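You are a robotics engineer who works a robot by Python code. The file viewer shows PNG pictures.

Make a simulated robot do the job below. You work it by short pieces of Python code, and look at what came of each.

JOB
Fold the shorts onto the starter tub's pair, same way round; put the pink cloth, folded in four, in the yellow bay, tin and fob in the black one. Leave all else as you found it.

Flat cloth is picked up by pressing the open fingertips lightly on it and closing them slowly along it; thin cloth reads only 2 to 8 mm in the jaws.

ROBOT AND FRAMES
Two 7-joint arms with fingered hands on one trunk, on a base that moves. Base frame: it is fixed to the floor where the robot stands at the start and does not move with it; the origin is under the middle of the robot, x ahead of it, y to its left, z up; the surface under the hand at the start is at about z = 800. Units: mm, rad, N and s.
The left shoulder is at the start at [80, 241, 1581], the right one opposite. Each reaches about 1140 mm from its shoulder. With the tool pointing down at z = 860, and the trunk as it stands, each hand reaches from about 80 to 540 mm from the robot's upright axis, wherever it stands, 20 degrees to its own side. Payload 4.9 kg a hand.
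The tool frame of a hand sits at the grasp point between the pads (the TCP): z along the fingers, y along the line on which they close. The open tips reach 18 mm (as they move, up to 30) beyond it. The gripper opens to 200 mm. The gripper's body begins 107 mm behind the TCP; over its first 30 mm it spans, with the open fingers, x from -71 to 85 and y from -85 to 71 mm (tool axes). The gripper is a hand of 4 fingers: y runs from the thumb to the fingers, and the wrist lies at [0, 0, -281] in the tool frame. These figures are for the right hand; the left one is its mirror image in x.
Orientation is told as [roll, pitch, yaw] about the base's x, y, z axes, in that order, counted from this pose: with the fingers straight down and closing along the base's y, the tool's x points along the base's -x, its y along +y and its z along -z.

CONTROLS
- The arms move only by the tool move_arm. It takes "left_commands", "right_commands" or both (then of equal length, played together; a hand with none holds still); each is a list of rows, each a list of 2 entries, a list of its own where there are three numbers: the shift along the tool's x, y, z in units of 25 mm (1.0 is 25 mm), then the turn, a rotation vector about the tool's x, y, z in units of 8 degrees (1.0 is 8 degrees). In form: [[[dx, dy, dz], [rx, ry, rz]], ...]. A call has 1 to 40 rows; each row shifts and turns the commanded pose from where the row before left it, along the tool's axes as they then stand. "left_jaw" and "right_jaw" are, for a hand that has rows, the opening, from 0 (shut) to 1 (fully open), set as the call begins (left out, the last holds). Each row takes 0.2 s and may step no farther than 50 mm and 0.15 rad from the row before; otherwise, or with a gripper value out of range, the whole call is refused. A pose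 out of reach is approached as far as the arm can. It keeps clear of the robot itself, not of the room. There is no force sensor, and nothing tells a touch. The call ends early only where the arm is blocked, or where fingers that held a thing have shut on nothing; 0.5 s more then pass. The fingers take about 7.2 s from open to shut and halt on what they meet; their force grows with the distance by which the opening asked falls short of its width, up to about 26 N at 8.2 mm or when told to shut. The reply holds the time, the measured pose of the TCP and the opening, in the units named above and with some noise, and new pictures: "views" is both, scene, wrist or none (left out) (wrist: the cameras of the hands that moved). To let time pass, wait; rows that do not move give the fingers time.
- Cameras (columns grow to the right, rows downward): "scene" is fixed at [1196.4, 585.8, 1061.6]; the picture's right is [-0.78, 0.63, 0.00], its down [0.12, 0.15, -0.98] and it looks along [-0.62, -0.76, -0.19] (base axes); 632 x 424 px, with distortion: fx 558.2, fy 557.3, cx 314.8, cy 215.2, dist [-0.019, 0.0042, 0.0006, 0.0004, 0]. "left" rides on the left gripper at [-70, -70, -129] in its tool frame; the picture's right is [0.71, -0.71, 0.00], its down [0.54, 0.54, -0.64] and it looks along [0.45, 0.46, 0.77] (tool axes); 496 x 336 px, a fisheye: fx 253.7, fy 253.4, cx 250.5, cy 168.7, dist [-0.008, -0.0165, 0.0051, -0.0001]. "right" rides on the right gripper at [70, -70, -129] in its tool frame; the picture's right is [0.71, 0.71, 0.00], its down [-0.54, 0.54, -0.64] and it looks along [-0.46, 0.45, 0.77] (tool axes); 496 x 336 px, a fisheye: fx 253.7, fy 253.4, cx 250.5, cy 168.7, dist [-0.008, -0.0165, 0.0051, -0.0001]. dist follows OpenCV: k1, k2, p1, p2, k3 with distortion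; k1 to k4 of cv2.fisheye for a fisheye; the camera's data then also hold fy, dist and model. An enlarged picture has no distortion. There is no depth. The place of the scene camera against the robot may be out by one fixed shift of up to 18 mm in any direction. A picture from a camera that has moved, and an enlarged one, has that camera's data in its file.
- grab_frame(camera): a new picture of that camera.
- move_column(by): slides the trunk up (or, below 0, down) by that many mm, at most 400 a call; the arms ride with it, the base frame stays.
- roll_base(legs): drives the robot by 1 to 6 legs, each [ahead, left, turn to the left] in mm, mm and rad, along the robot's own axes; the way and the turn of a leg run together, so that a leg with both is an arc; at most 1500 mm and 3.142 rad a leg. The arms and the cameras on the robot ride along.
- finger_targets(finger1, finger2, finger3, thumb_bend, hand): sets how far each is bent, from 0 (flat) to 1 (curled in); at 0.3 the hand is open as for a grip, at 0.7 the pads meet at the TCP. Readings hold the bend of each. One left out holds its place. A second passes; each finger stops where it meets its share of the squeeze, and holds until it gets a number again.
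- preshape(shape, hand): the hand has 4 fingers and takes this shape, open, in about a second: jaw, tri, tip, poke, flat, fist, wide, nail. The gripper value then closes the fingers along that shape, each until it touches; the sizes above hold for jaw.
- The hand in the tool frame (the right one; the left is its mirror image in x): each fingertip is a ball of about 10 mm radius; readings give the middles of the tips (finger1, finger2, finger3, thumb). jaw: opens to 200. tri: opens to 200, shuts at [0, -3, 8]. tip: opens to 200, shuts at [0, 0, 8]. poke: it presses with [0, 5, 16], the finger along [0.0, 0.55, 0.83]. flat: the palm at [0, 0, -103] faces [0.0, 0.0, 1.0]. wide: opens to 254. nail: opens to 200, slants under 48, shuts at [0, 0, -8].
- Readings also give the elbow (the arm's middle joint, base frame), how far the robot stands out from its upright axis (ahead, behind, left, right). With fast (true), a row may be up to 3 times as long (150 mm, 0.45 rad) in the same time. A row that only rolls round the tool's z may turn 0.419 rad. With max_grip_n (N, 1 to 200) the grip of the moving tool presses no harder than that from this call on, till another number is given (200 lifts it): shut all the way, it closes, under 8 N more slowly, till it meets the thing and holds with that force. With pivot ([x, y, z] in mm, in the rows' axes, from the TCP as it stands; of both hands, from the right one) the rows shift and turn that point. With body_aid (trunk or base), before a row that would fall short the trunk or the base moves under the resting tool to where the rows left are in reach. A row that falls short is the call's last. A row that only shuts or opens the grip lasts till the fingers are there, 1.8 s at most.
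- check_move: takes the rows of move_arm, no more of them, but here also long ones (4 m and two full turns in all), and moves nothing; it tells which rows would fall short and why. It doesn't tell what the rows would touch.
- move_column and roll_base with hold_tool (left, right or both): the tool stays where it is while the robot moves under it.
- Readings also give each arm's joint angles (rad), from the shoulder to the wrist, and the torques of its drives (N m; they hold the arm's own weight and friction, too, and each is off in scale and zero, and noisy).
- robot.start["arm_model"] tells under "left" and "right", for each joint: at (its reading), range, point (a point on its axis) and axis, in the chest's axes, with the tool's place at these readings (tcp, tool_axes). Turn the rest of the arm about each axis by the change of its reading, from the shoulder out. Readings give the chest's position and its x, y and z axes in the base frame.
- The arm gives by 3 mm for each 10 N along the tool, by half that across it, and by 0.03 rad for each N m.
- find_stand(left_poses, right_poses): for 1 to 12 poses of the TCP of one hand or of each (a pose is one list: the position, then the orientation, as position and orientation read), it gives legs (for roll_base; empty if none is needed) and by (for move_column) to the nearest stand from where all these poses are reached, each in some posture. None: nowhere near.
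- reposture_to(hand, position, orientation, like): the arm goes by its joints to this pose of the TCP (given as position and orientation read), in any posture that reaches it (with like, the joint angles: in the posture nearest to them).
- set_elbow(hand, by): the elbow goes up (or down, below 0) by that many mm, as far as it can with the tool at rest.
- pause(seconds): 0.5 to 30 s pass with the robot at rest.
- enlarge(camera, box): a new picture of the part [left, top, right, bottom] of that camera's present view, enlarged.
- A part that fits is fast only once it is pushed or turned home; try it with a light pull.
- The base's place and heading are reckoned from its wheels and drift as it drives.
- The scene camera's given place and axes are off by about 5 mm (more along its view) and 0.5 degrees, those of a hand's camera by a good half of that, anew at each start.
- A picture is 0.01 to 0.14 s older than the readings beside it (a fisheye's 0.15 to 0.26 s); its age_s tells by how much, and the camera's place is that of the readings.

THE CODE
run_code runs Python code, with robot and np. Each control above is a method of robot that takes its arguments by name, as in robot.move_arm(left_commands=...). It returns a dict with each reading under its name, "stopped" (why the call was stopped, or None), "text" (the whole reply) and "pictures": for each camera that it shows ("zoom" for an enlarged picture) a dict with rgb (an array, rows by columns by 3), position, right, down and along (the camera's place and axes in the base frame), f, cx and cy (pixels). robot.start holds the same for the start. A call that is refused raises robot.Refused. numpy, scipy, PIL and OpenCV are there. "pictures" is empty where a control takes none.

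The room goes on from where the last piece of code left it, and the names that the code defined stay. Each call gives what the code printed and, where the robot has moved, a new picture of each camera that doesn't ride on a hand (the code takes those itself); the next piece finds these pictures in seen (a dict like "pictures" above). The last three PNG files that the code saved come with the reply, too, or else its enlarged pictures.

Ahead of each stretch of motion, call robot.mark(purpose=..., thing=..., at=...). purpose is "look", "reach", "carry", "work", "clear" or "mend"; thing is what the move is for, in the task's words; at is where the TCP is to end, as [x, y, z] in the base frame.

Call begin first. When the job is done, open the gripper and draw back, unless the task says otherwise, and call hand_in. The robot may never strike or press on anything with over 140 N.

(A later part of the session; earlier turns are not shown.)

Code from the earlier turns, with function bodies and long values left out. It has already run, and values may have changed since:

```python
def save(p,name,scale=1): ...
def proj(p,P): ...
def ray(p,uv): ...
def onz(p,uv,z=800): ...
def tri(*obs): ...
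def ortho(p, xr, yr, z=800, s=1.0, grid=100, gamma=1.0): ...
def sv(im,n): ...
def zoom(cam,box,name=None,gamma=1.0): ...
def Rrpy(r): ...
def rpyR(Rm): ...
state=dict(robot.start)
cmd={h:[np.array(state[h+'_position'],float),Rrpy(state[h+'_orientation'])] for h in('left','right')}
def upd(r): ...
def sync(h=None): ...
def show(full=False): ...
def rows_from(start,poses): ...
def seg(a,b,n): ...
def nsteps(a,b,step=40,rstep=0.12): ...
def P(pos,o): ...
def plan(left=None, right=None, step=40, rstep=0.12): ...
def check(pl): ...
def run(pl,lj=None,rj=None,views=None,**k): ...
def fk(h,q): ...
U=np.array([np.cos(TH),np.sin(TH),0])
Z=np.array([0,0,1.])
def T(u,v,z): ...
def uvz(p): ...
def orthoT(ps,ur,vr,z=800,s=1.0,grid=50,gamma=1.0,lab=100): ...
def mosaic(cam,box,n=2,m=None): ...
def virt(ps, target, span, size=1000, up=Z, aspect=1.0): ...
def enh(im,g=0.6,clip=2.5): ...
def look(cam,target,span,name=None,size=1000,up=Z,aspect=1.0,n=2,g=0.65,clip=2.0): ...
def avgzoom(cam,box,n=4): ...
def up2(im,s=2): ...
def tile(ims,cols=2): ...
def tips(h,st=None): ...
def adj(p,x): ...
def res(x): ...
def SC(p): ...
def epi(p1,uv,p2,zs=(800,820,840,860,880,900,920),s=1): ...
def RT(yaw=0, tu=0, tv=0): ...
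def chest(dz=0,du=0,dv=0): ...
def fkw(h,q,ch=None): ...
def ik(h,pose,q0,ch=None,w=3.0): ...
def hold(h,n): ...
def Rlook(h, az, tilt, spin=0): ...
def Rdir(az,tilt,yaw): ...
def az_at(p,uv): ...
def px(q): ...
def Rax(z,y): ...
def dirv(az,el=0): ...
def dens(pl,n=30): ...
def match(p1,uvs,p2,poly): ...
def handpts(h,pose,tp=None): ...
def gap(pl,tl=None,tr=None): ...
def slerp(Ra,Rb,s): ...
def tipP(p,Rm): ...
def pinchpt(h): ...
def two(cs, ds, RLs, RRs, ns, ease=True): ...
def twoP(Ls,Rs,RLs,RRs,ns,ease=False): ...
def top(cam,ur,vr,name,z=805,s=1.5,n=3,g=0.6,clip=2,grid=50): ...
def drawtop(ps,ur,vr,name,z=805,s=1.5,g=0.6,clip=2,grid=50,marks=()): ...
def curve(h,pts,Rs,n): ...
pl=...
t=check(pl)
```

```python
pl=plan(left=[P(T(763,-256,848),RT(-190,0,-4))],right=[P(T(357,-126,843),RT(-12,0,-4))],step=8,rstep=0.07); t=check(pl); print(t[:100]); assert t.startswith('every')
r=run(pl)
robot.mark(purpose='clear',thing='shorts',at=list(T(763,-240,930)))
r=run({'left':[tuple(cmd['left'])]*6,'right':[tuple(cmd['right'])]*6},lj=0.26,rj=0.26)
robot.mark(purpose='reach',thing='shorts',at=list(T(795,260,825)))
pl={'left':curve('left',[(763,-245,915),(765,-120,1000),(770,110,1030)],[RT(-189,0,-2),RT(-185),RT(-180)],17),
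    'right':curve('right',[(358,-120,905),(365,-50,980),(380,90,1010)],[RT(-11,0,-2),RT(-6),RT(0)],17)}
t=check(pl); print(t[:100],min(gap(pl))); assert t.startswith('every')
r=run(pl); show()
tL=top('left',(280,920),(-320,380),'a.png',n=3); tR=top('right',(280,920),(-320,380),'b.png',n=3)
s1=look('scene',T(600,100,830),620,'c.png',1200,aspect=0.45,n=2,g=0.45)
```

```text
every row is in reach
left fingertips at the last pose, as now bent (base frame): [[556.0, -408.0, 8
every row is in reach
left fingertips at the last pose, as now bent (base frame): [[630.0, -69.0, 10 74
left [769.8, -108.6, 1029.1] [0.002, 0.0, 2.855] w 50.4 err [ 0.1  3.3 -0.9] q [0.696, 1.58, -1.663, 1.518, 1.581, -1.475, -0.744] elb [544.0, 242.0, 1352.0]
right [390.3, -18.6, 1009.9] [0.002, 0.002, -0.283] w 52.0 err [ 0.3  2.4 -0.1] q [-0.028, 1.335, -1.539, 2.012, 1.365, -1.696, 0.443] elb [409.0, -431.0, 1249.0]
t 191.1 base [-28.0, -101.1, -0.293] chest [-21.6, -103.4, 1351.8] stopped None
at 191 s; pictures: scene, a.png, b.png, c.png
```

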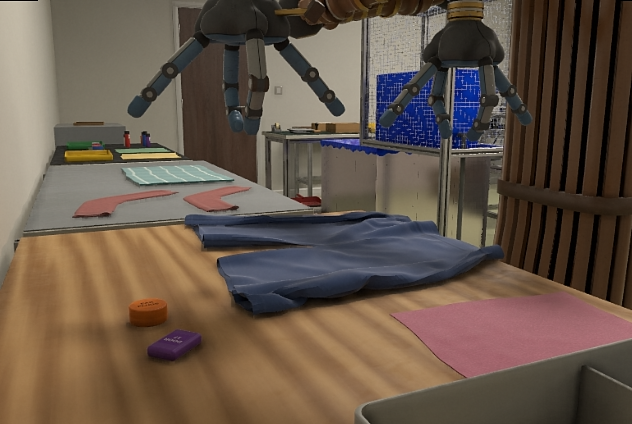

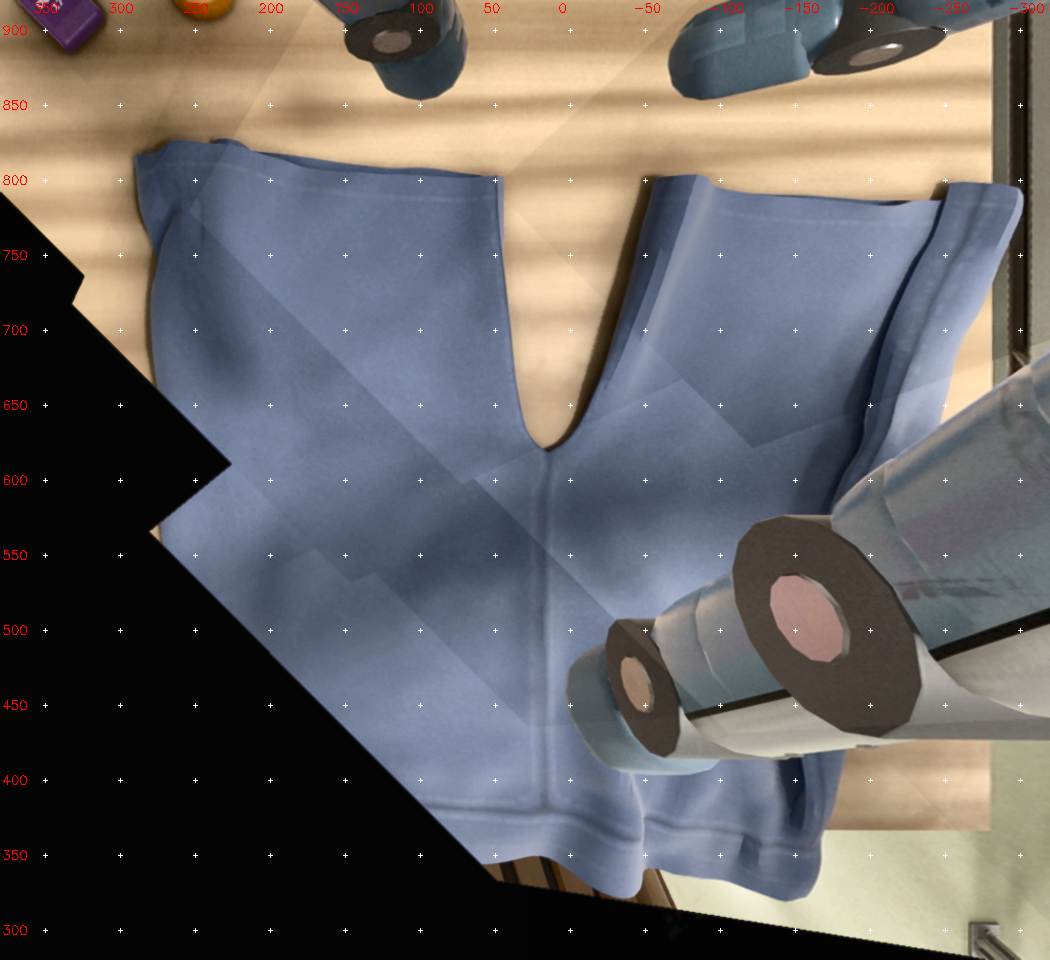

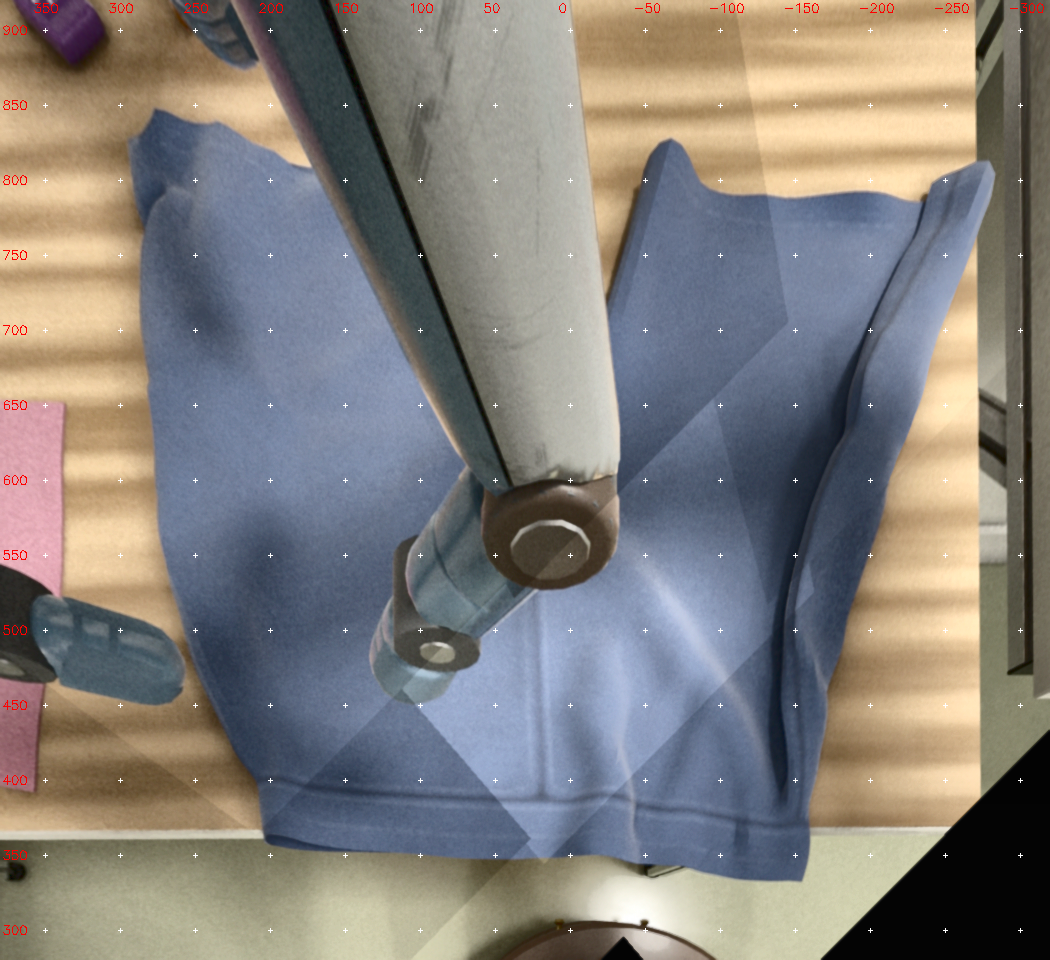

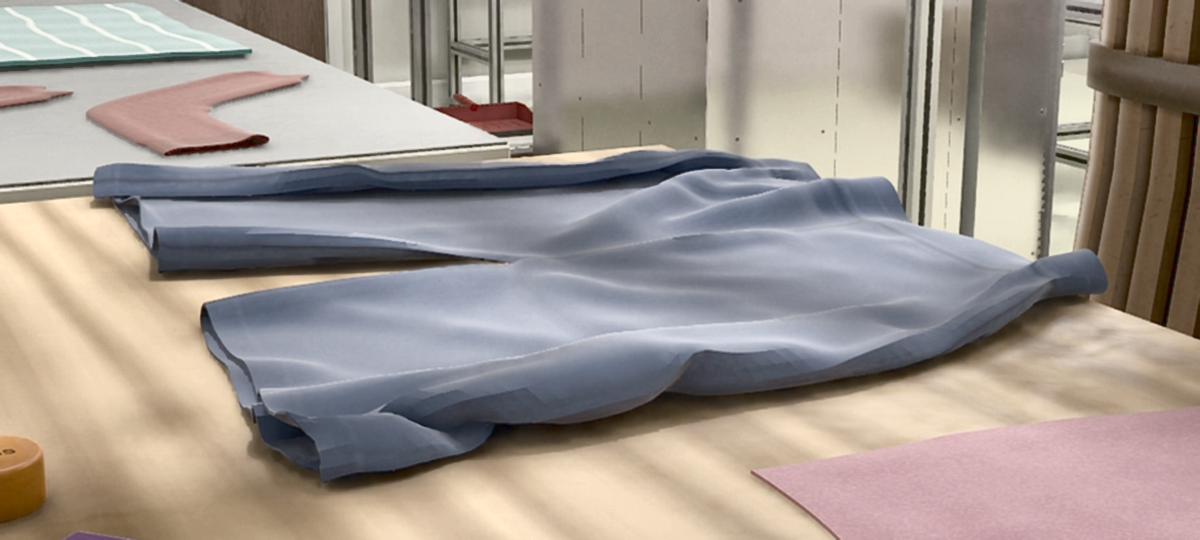

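```python
RLf,RRf=RT(-212),RT(0)
pl={'left':curve('left',[(782,230,965),(789,273,885)],[RT(-200),RLf],9),'right':curve('right',[(379,165,955),(379,192,885)],[RRf,RRf],9)}
t=check(pl); print(t[:100],min(gap(pl))); assert t.startswith('every')
r=run(pl,lj=0.23,rj=0.19); show()
tL=top('left',(700,860),(180,360),None,n=1); tR=top('right',(310,470),(100,280),None,n=1)
sv(drawtop(tL,(700,860),(180,360),None,z=812,s=4,marks=[(772,245),(806,302)]),'a.png'); sv(drawtop(tR,(310,470),(100,280),None,z=812,s=4,marks=[(379,163),(379,221)]),'b.png')
sA=look('scene',T(385,190,820),170,None,900,aspect=0.5,n=1); sB=look('scene',T(785,270,820),170,None,900,aspect=0.5,n=1)
sv(tile([enh(sA['rgb'],.4,3),enh(sB['rgb'],.4,3)],1),'c.png')
```

```text
every row is in reach
left fingertips at the last pose, as now bent (base frame): [[737.0, 150.0, 89 84
left [834.6, 39.8, 883.8] [0.002, -0.004, 2.302] w 46.3 err [ 0.6  0.7 -1.2] q [0.82, 1.426, -1.796, 1.288, 1.487, -1.316, -1.623] elb [518.0, 292.0, 1277.0]
right [418.7, 77.9, 885.3] [0.002, 0.002, -0.283] w 38.7 err [0.9 0.7 0.3] q [-0.241, 1.222, -1.639, 1.667, 1.211, -1.538, 0.344] elb [399.0, -338.0, 1195.0]
t 194.1 base [-28.0, -101.1, -0.293] chest [-21.5, -102.2, 1350.6] stopped None
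tile 900 450
at 194 s; pictures: scene, a.png, b.png, c.png
```

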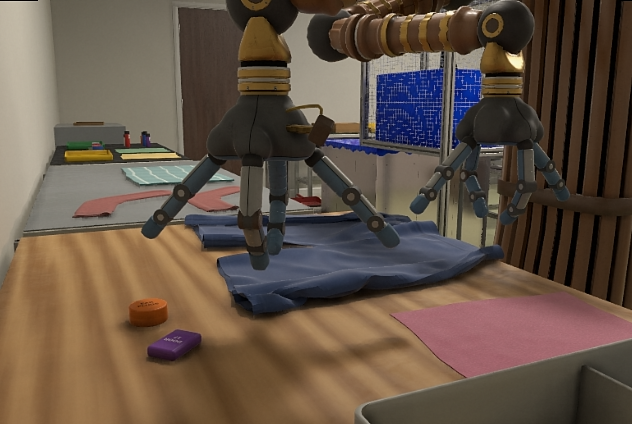

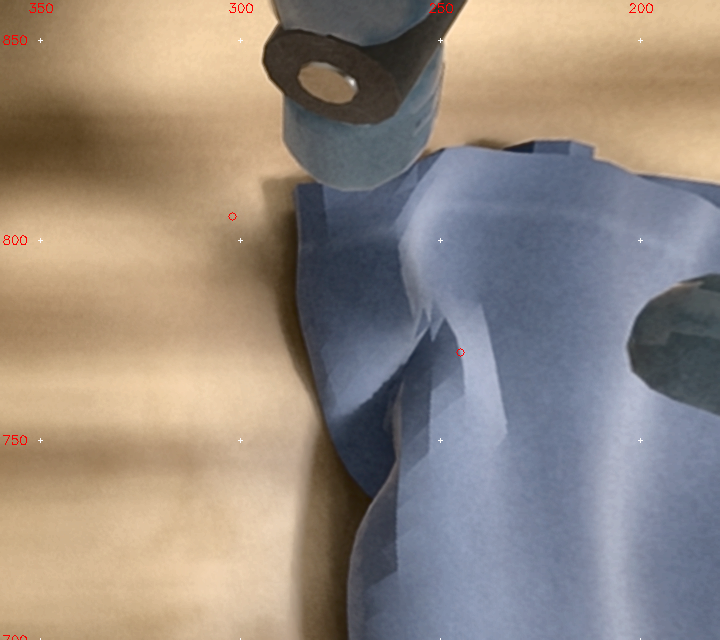

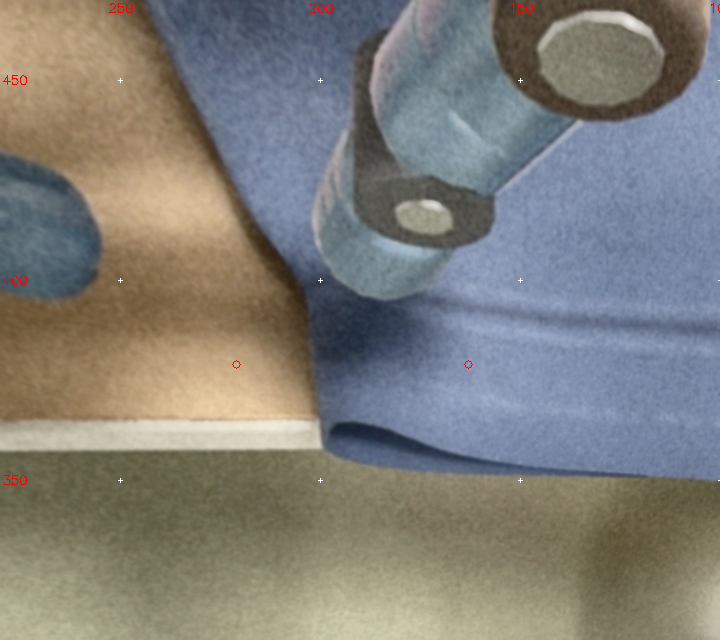

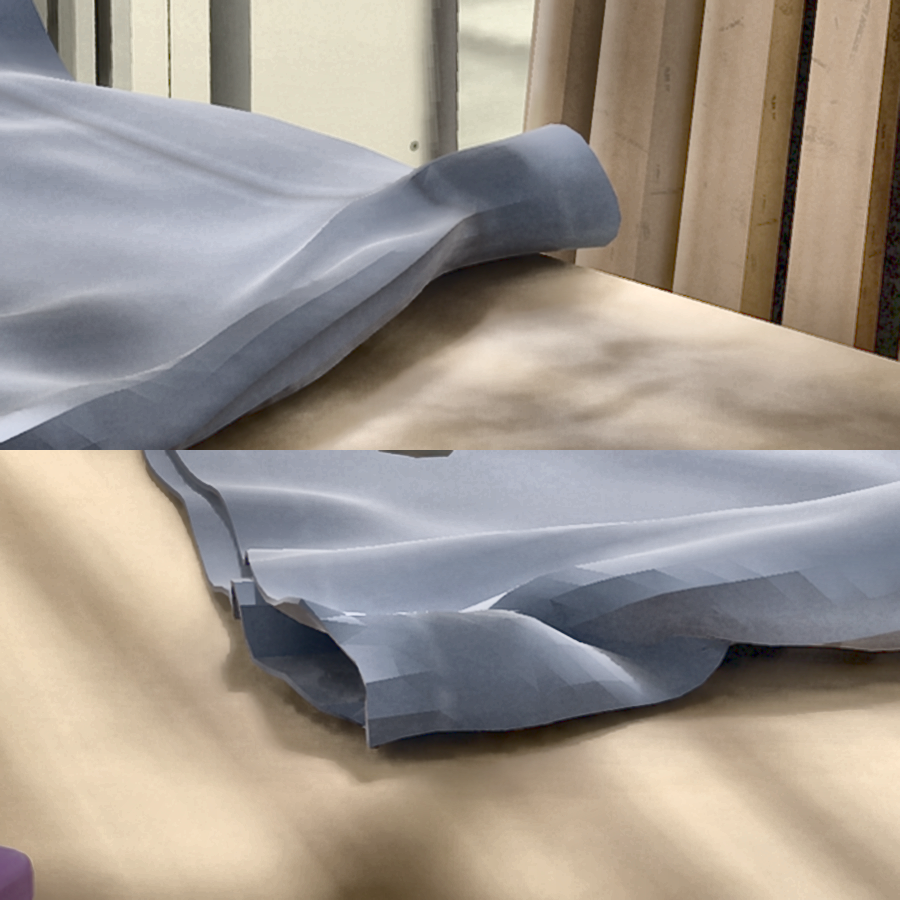

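```python
RLf=RT(-209)
pl=plan(left=[P(T(792,273,842),RLf),P(T(792,273,820),RLf)],right=[P(T(381,191,842),RRf),P(T(381,191,820),RRf)],step=[20,8])
r=run(pl); show()
n=7
pl={'left':seg(tuple(cmd['left']),P(T(783,257,820),RLf),n),'right':seg(tuple(cmd['right']),P(T(381,175,820),RRf),n)}
for h in pl: pl[h]+=[pl[h][-1]]*2
r=run(pl,lj=0,rj=0); show(True)
l1=look('left',state['left_position'],160,None,600,up=U,n=1); g1=look('right',state['right_position'],160,None,600,up=U,n=1)
sv(tile([enh(l1['rgb'],.5,2),enh(g1['rgb'],.5,2)]),'b.png')
sA=look('scene',T(381,175,825),170,None,900,aspect=0.5,n=1); sB=look('scene',T(783,257,825),170,None,900,aspect=0.5,n=1)
sv(tile([enh(sA['rgb'],.4,3),enh(sB['rgb'],.4,3)],1),'a.png')
```

```text
left [837.1, 39.1, 820.4] [0.002, -0.002, 2.346] w 46.8 err [0.2 0.8 0.4] q [0.785, 1.333, -1.815, 1.187, 1.431, -1.258, -1.62] elb [517.0, 273.0, 1237.0]
right [419.8, 76.7, 821.0] [0.0, 0.002, -0.283] w 38.7 err [0.4 1.  1. ] q [-0.25, 1.154, -1.698, 1.587, 1.145, -1.459, 0.305] elb [387.0, -334.0, 1166.0]
t 195.7 base [-28.0, -101.1, -0.293] chest [-22.3, -102.3, 1351.8] stopped None
left [825.0, 27.1, 821.1] [-0.002, 0.0, 2.348] w 0.0 err [1.3 1.6 1.1] q [0.789, 1.342, -1.834, 1.239, 1.426, -1.25, -1.567] elb [517.0, 275.0, 1241.0]
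   tips [[-137.5, -0.2, -7.1], [0.2, 10.9, 7.8], [139.4, 0.3, -6.6], [0.1, -7.7, 9.8]] tq [1.1, 33.97, 10.14, 0.0, 0.34, 0.4, 0.03]
right [415.9, 61.3, 822.6] [0.004, 0.0, -0.283] w 0.0 err [1.  1.  2.6] q [-0.209, 1.159, -1.721, 1.635, 1.141, -1.456, 0.321] elb [388.0, -350.0, 1168.0]
   tips [[130.1, 0.4, -2.4], [0.0, 10.8, 11.1], [-130.0, -0.1, -1.3], [-0.3, -8.5, 8.7]] tq [-0.15, 25.33, 10.04, 4.76, 0.24, -0.36, 0.1]
t 198.0 base [-27.9, -101.1, -0.293] chest [-22.5, -102.3, 1352.3] stopped None
tile 600 600
tile 900 450
at 198 s; pictures: scene, b.png, a.png
```

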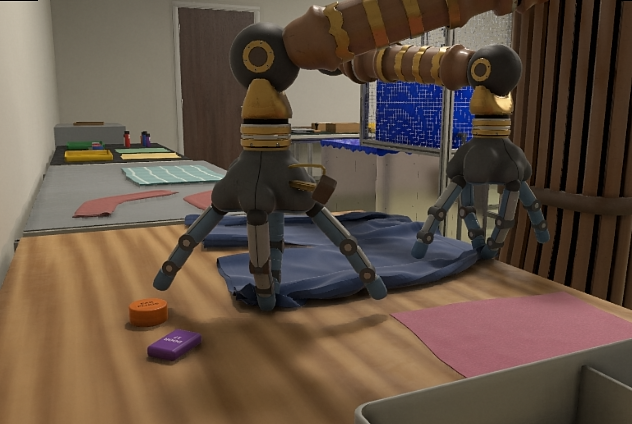

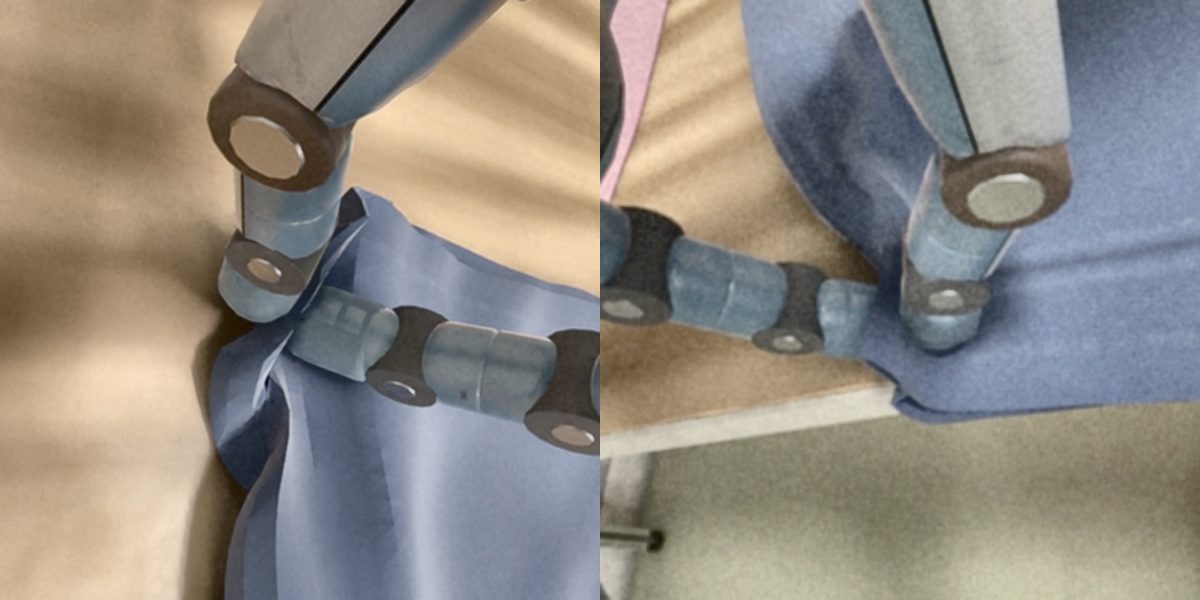

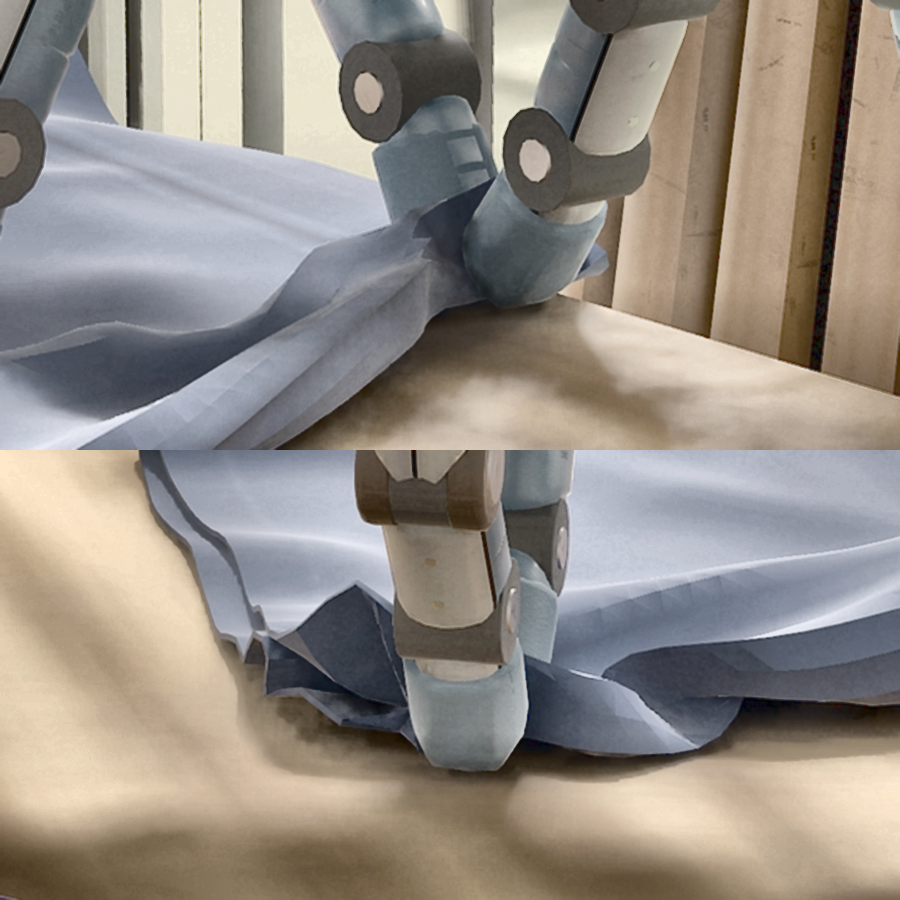

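```python
pl={'left':curve('left',[(786,205,930),(786,80,1015),(780,-70,1012),(772,-178,945),(768,-228,878)],[RT(-203),RT(-190),RT(-176),RT(-165,0,3),RT(-160,0,5)],34),
    'right':curve('right',[(379,142,888),(373,65,932),(367,-30,930),(362,-98,893),(360,-128,862)],[RT(0),RT(0),RT(0,0,3),RT(0,0,8),RT(0,0,12)],34)}
print([round(np.linalg.norm(a_[0]-b_[0])) for a_,b_ in zip(pl['left'],pl['right'])]); t=check(pl); print(t[:200],min(gap(pl))); assert t.startswith('every')
robot.mark(purpose='work',thing='shorts',at=list(T(768,-235,855)))
r=run(pl); show()
s1=look('scene',T(600,-80,830),620,'c.png',1200,aspect=0.45,n=2,g=0.45)
tL=top('left',(500,900),(-340,120),'a.png',n=1); tR=top('right',(280,920),(-320,150),'b.png',n=2)
```

```text
[411, 411, 411, 412, 413, 413, 414, 415, 416, 417, 419, 420, 421, 422, 423, 423, 423, 423, 423, 423, 423, 423, 422, 422, 422, 421, 421, 421, 421, 420, 420, 420, 420, 420]
every row is in reach
left fingertips at the last pose, as now bent (base frame): [[538.0, -442.0, 877.0], [673.0, -444.0, 869.0], [806.0, -426.0, 886.0], [672.0, -425.0, 868.0]]
right fingertips at t 147
left [672.1, -435.7, 876.9] [-0.084, 0.033, -3.077] w 0.0 err [-0.3 -0.1 -1.1] q [-0.049, 1.386, -1.74, 0.948, 1.464, -1.398, -0.183] elb [517.0, -81.0, 1263.0]
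right [309.9, -224.2, 862.3] [0.213, -0.002, -0.284] w 0.0 err [0.7 0.2 0.3] q [0.721, 1.208, -2.068, 2.416, 0.909, -1.333, 0.227] elb [227.0, -687.0, 1175.0]
t 206.2 base [-28.0, -101.1, -0.293] chest [-22.9, -107.1, 1352.1] stopped None
at 206 s; pictures: scene, c.png, a.png, b.png
```

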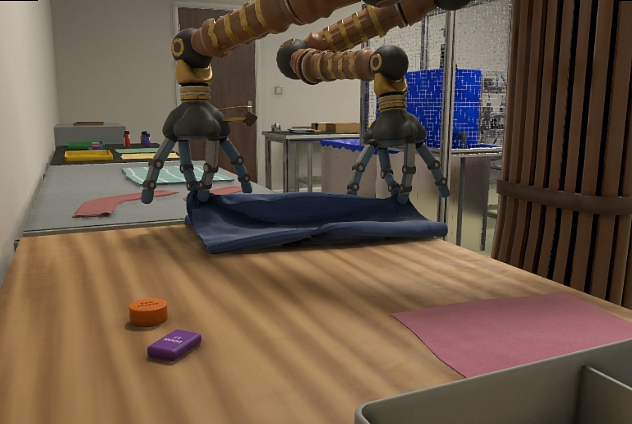

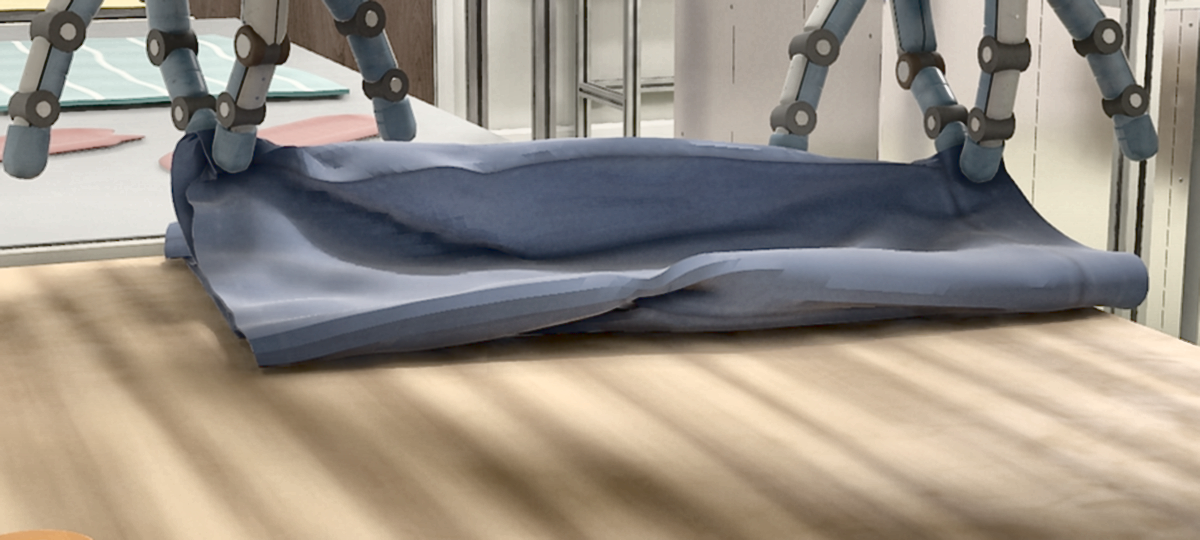

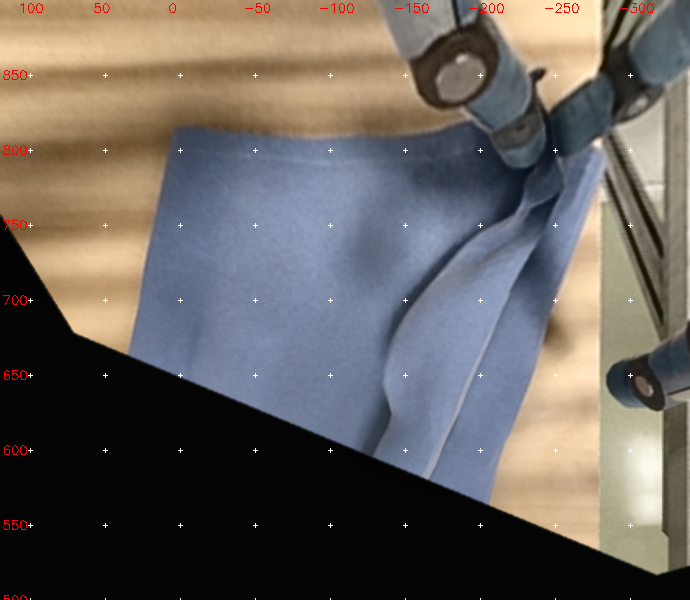

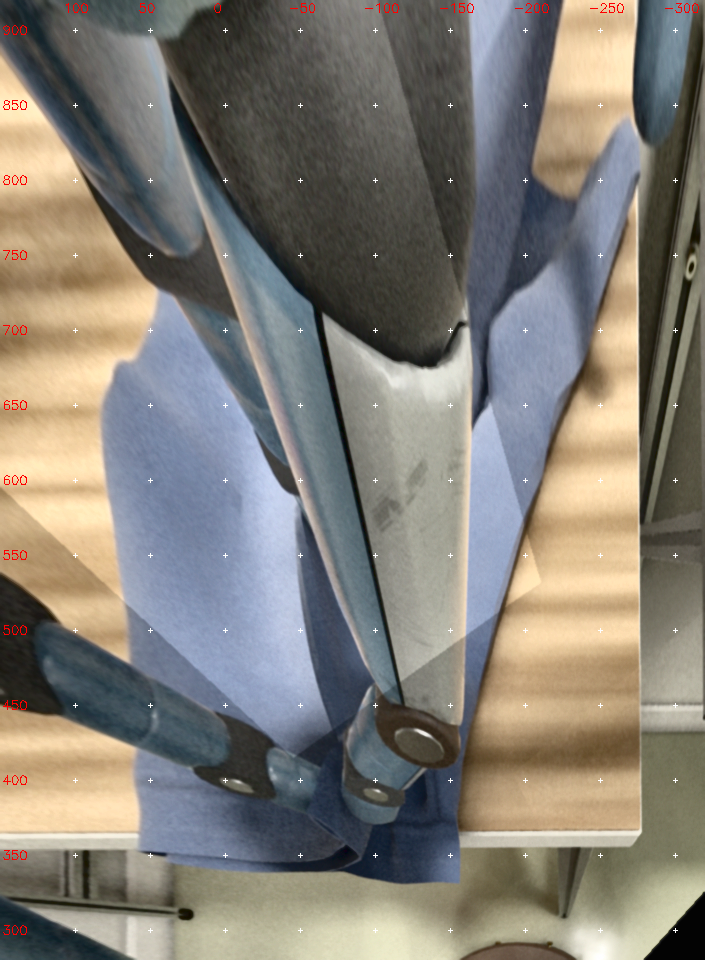

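```python
pl={'left':curve('left',[(766,-256,868),(762,-268,850)],[RT(-165,0,5),RT(-170,0,3)],8),
    'right':curve('right',[(358,-146,854),(356,-152,840)],[RT(-6,0,26),RT(-10,0,40)],8)}
t=check(pl); print(t[:400],min(gap(pl)),handpts('right',pl['right'][-1])[:,2].min()); assert t.startswith('every')
r=run(pl); show()
s1=look('scene',T(600,-80,830),620,'c.png',1200,aspect=0.45,n=2,g=0.45)
tL=top('left',(500,900),(-340,120),'a.png',n=1); g1=look('right',T(520,-120,830),500,'b.png',800,up=U,n=2)
```

```text
every row is in reach
left fingertips at the last pose, as now bent (base frame): [[540.0, -457.0, 842.0], [652.0, -481.0, 841.0], [769.0, -483.0, 845.0], [656.0, -462.0, 840.0]]
right fingertips at the last pose, as now bent (base frame): [[195.0, -195.0, 849.0], [305.0, -232.0, 838.0], [405.0, -289.0, 823.0], [297.0, -246.0, 829.0]] 191 822.5645026134122
left [655.5, -470.7, 849.8] [-0.049, 0.01, 3.03] w 0.0 err [ 0.2  1.5 -0.2] q [-0.129, 1.347, -1.738, 0.843, 1.48, -1.337, -0.384] elb [497.0, -111.0, 1247.0]
right [298.8, -246.0, 840.0] [0.695, 0.11, -0.419] w 0.0 err [0.2 0.3 0. ] q [1.201, 1.204, -2.332, 2.368, 0.932, -0.691, -0.101] elb [40.0, -761.0, 1166.0]
t 209.1 base [-28.0, -101.1, -0.293] chest [-23.9, -107.9, 1352.5] stopped None
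at 209 s; pictures: scene, c.png, a.png, b.png
```

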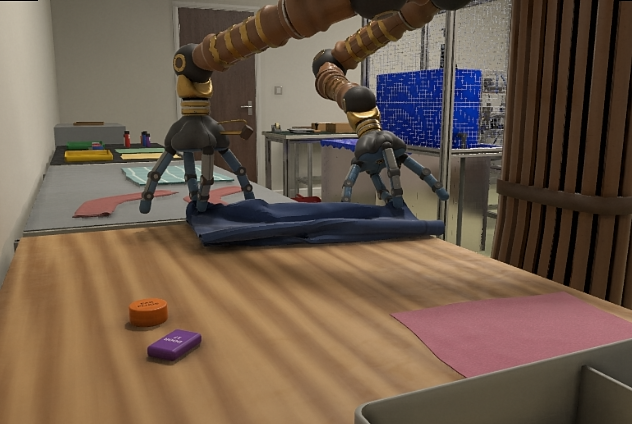

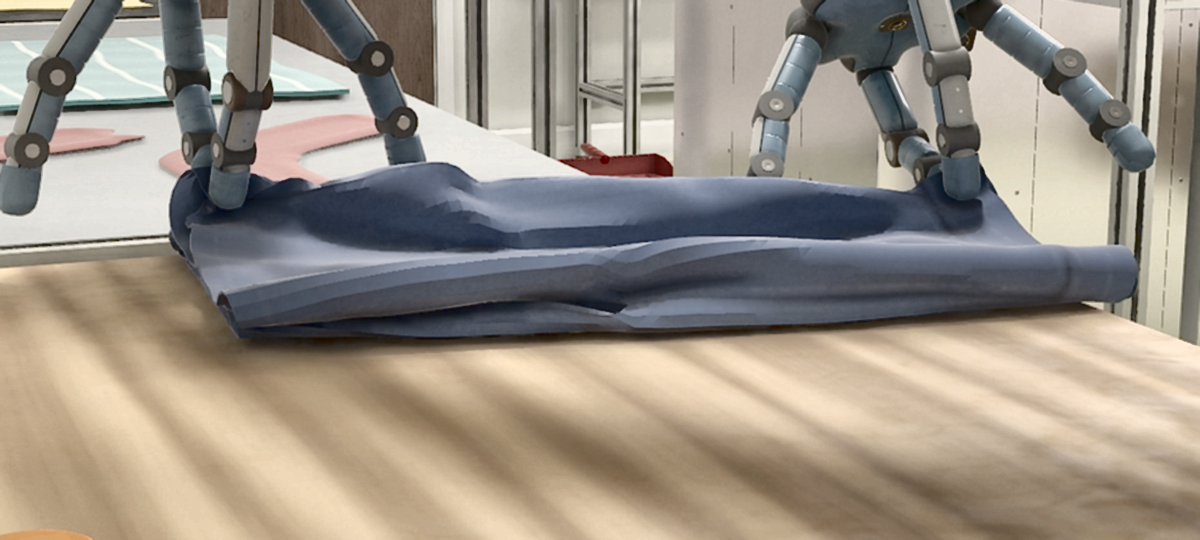

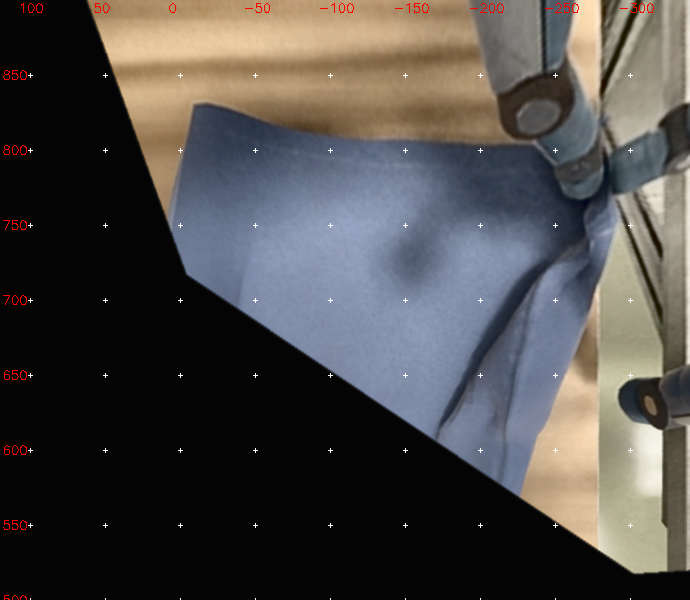

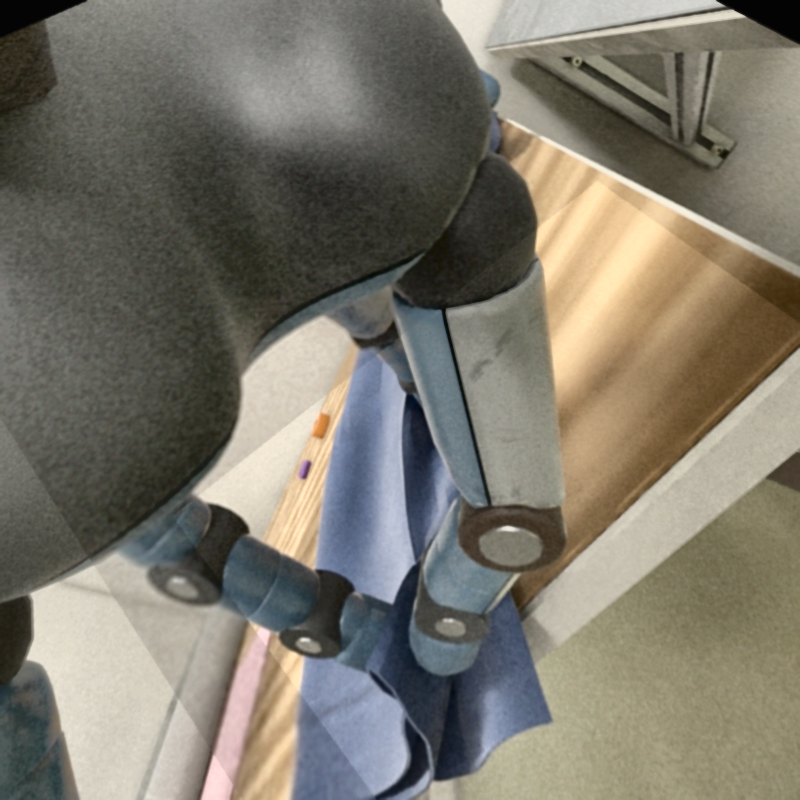

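```python
robot.mark(purpose='clear',thing='shorts',at=list(T(740,-180,1020)))
r=run({'left':[tuple(cmd['left'])]*6,'right':[tuple(cmd['right'])]*6},lj=0.24,rj=0.24)
pl={'left':curve('left',[(760,-262,915),(740,-130,1020)],[RT(-170,0,2),RT(-175)],10),
    'right':curve('right',[(355,-185,905),(345,-215,1020)],[RT(-8,0,30),RT(0,8,5)],10)}
t=check(pl); print(t[:100],min(gap(pl))); assert t.startswith('every')
r=run(pl); show()
tL=top('left',(280,880),(-320,120),'a.png',n=2,z=815); tR=top('right',(280,880),(-320,120),'b.png',n=2,z=815)
s1=look('scene',T(580,-80,820),600,'c.png',1200,aspect=0.4,n=2,g=0.45)
```

```text
right hand would fall short: row 6, 7, 8, 9, 10 (row 6: joint 4 at its end (1 is at the shoulder); s 86
Traceback (most recent call last):
  File "code66", line 6, in <module>
    t=check(pl); print(t[:100],min(gap(pl))); assert t.startswith('every')
                                                     ~~~~~~~~~~~~^^^^^^^^^
AssertionError
at 211 s; pictures: scene
```

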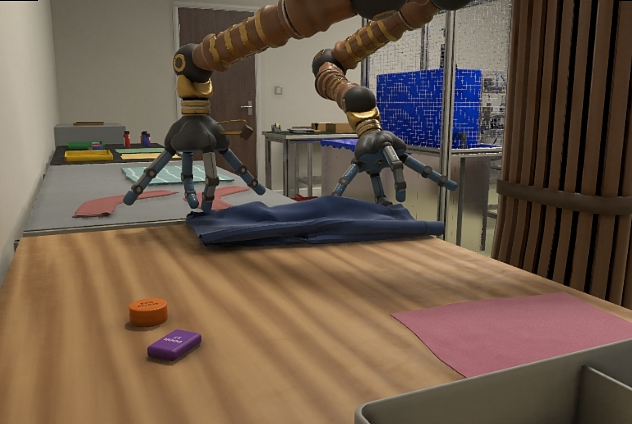

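```python
pl={'left':curve('left',[(762,-262,915),(770,-130,1020)],[RT(-170,0,2),RT(-175)],10),
    'right':curve('right',[(366,-185,905),(410,-225,1010)],[RT(-8,-3,28),RT(0,-5,5)],10)}
t=check(pl); print(t[:100],min(gap(pl))); assert t.startswith('every')
r=run(pl); show()
tL=top('left',(280,880),(-320,120),'a.png',n=2,z=815); tR=top('right',(280,880),(-320,120),'b.png',n=2,z=815)
s1=look('scene',T(580,-80,820),600,'c.png',1200,aspect=0.4,n=2,g=0.45)
```

```text
every row is in reach
left fingertips at the last pose, as now bent (base frame): [[560.0, -312.0, 1 64
left [701.5, -340.1, 1019.9] [-0.002, 0.002, 2.941] w 47.6 err [-0.5  2.  -0.1] q [0.274, 1.545, -1.655, 1.328, 1.559, -1.48, -0.424] elb [563.0, 55.0, 1341.0]
right [330.2, -331.7, 1010.6] [0.089, 0.087, -0.286] w 49.1 err [ 0.4 -0.1  0.6] q [0.82, 1.679, -1.817, 2.457, 1.527, -1.241, 0.042] elb [211.0, -739.0, 1394.0]
t 213.8 base [-28.0, -101.1, -0.293] chest [-22.6, -107.4, 1356.3] stopped None
at 214 s; pictures: scene, a.png, b.png, c.png
```

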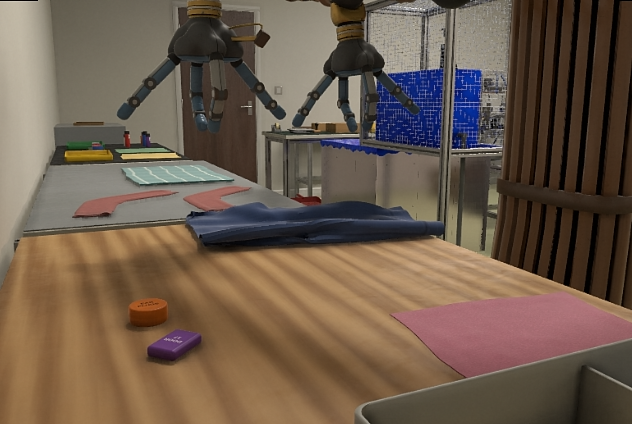

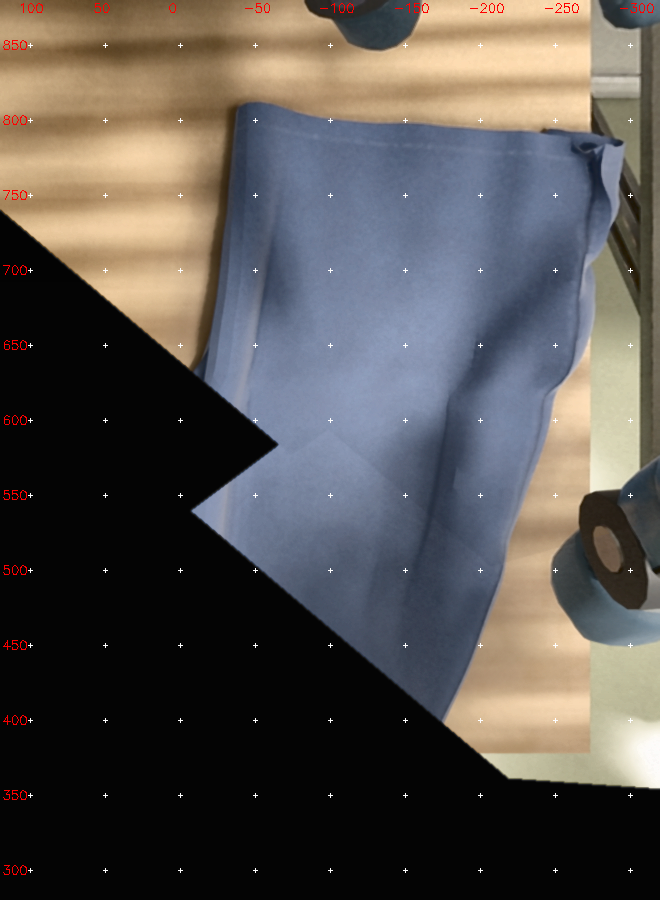

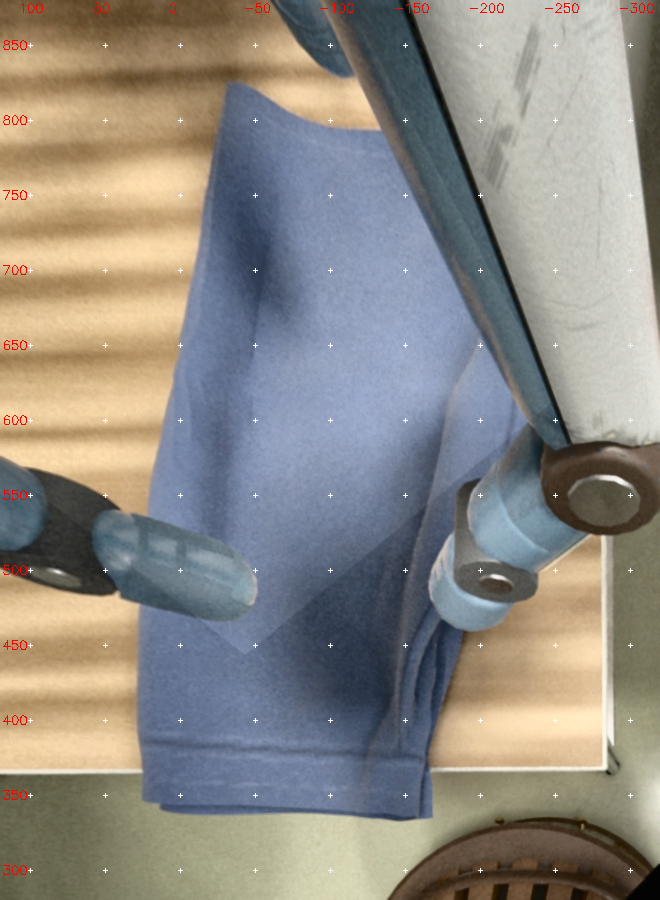

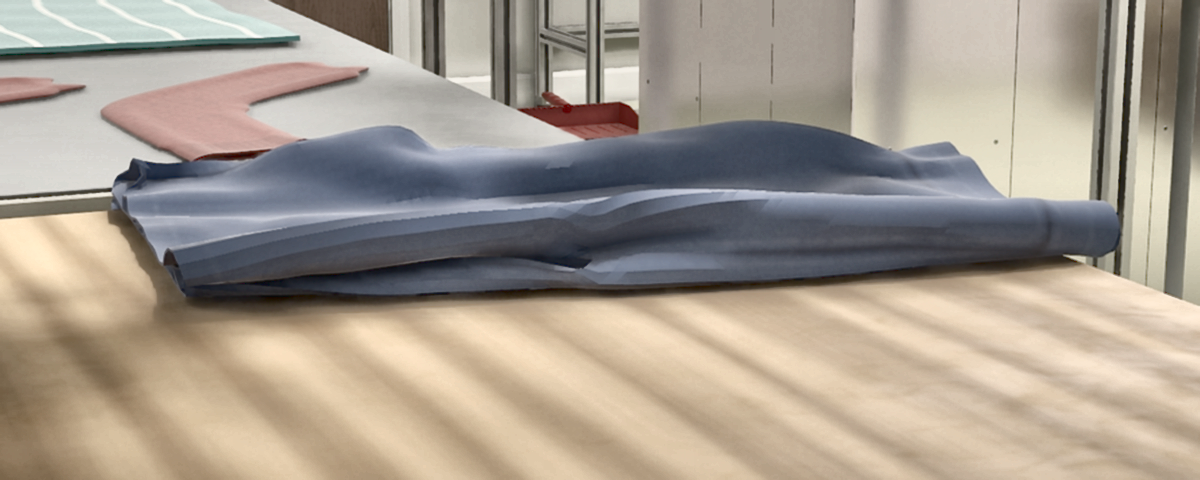

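```python
pS=SC(robot.grab_frame(camera='scene')['pictures']['scene']); ax0=np.r_[state['robot x, y, heading'][:2],0]
for uv in((497,250),(503,150),(515,20)):
    d=ray(pS,uv); w=ax0-pS['position']; print(uv,abs(d[0]*w[1]-d[1]*w[0])/np.hypot(d[0],d[1]))
gW=look('right',T(345,-70,812),260,'a.png',1000,up=U,n=1,aspect=0.6,g=0.5,clip=3)
sW=look('scene',T(370,-30,815),170,'b.png',900,aspect=0.5,n=1,g=0.4,clip=3)
ql=state['left_joint angles']
for pos,Rm in(((345,-65,815),RT(-270,28,0)),((345,-65,815),RT(-90,28,0)),((615,-88,1020),RT(-270,10,0)),((853,-108,865),RT(-274,5,0))):
    print(pos,*ik('left',P(T(*pos),Rm),[.6,1.2,-1.8,1.8,1.0,-1.3,-1.5]))
RRo=RT(20,0,10)
pl={'left':curve('left',[(560,-70,1010),(360,-65,930),(338,-65,850),(345,-65,812)],[RT(-220,10,0),RT(-265,24,0),RT(-270,28,0),RT(-270,28,0)],24),
    'right':curve('right',[(450,-380,1060),(500,-430,1080),(500,-430,1080),(500,-430,1080)],[RT(10,0,8),RRo,RRo,RRo],24)}
print(check(pl)[:500],gap(pl))
```

```text
(497, 250) 80.23243855147359
(503, 150) 82.59475408879726
(515, 20) 75.7681568148852
(345, -65, 815) [ 0.46  1.1  -2.38  2.43  0.27 -1.79 -0.95] 0.0 [ 441.6  275.3 1126.6]
(345, -65, 815) [ 0.52  1.04 -2.37  2.43  0.23 -1.81  2.11] 0.0 [ 419.3  292.6 1105.1]
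(615, -88, 1020) [ 0.53  1.4  -1.58  2.    1.23 -1.61 -1.68] 0.0 [ 484.7  318.4 1279. ]
(853, -108, 865) [ 0.14  1.32 -1.65  0.89  1.35 -1.29 -2.41] 0.1 [ 516.4  148.2 1240.4]
left hand would fall short: row 11, 12 (row 11: joint 4 at its end (1 is at the shoulder); short by 21.0 mm and 0.087 rad; another posture of the arm reaches the last pose; with body_aid the robot looks for a place from which the rows are in reach)
left fingertips at the last pose, as now bent (base frame): [[348.0, -18.0, 820.0], [287.0, -151.0, 788.0], [265.0, -296.0, 822.0], [345.0, -167.0, 820.0]]
right fingertips at the last pose, as now bent (base frame): [[212.0, -564.0, 1084.0], [357.0,  [117, 138, 136, 154, 186, 183, 175, 184, 178, 182, 202, 231, 251, 266, 277, 286, 292, 298, 302, 306, 310, 314, 318, 322]
at 214 s; pictures: scene, a.png, b.png
```

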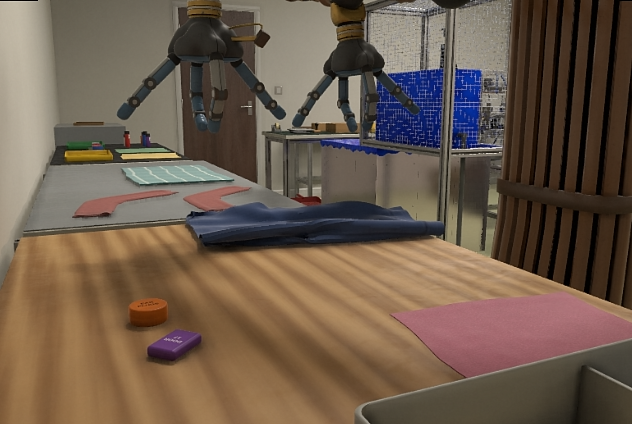

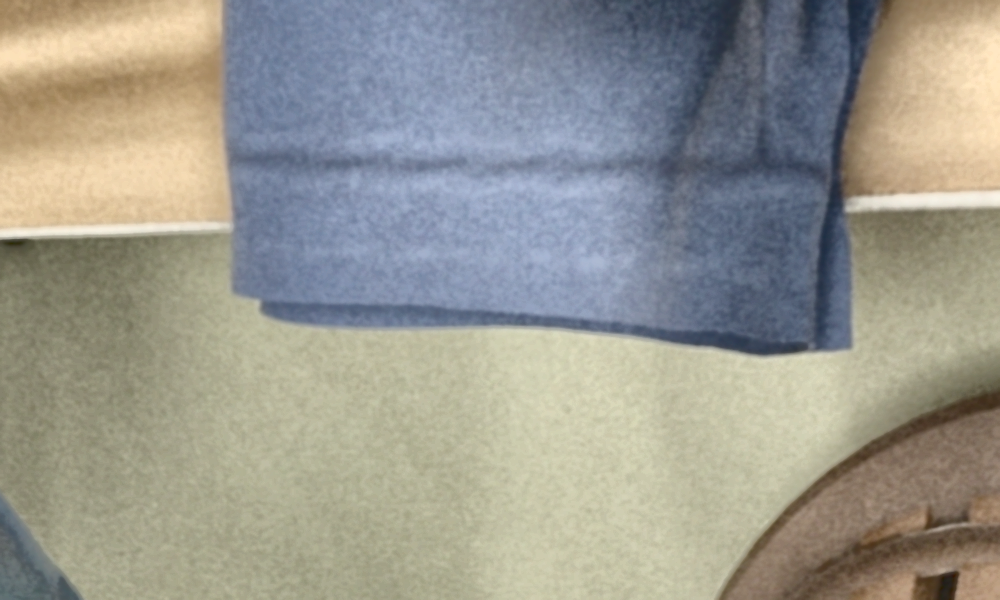

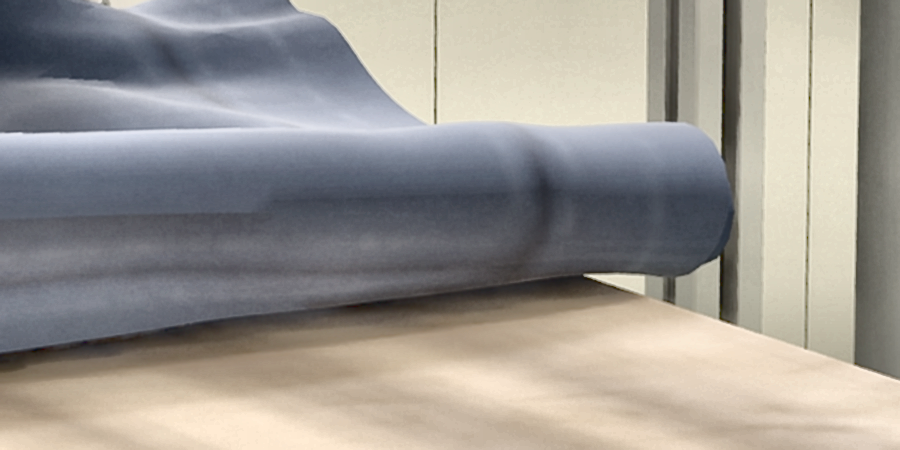

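```python
def curveP(h,pts,Rs,n): return curve(h,[uvz(T(*p)-Rm[:,2]*8) for p,Rm in zip(pts,Rs)],Rs,n)
RLg=RT(-270,45,0)
pl={'left':curveP('left',[(590,-95,975),(420,-68,895),(337,-65,868),(335,-65,815)],[RT(-220,15,0),RT(-262,38,0),RLg,RLg],26),
    'right':curve('right',[(450,-380,1060),(500,-430,1080),(500,-430,1080),(500,-430,1080)],[RT(10,0,8),RRo,RRo,RRo],26)}
print([round(handpts('left',p)[:,2].min()) for p in pl['left']])
t=check(pl); print(t[:300],min(gap(pl))); assert t.startswith('every')
robot.mark(purpose='reach',thing='shorts',at=list(T(370,-65,818)))
r=run(pl,lj=0.26)
pl={'left':curveP('left',[(376,-65,812)],[RLg],4)}; r=run(pl); show(); print(uvz(tips('left')))
sW=look('scene',T(360,-65,820),220,'b.png',900,aspect=0.6,n=1,g=0.4,clip=3)
l1=look('left',state['left_position'],220,'a.png',800,up=Z,n=1)
```

```text
[1008, 1004, 999, 993, 984, 972, 959, 946, 932, 916, 900, 886, 875, 867, 861, 857, 854, 851, 847, 842, 836, 829, 820, 811, 801, 792]
left hand would fall short: row 26 (row 26: joint 3, 6 at its end (1 is at the shoulder); short by 11.0 mm and 0.017 rad; another posture of the arm reaches the last pose; with body_aid the robot looks for a place from which the rows are in reach)
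left fingertips at the last pose, as now bent (base  108
Traceback (most recent call last):
  File "code69", line 7, in <module>
    t=check(pl); print(t[:300],min(gap(pl))); assert t.startswith('every')
                                                     ~~~~~~~~~~~~^^^^^^^^^
AssertionError
at 214 s; pictures: scene
```

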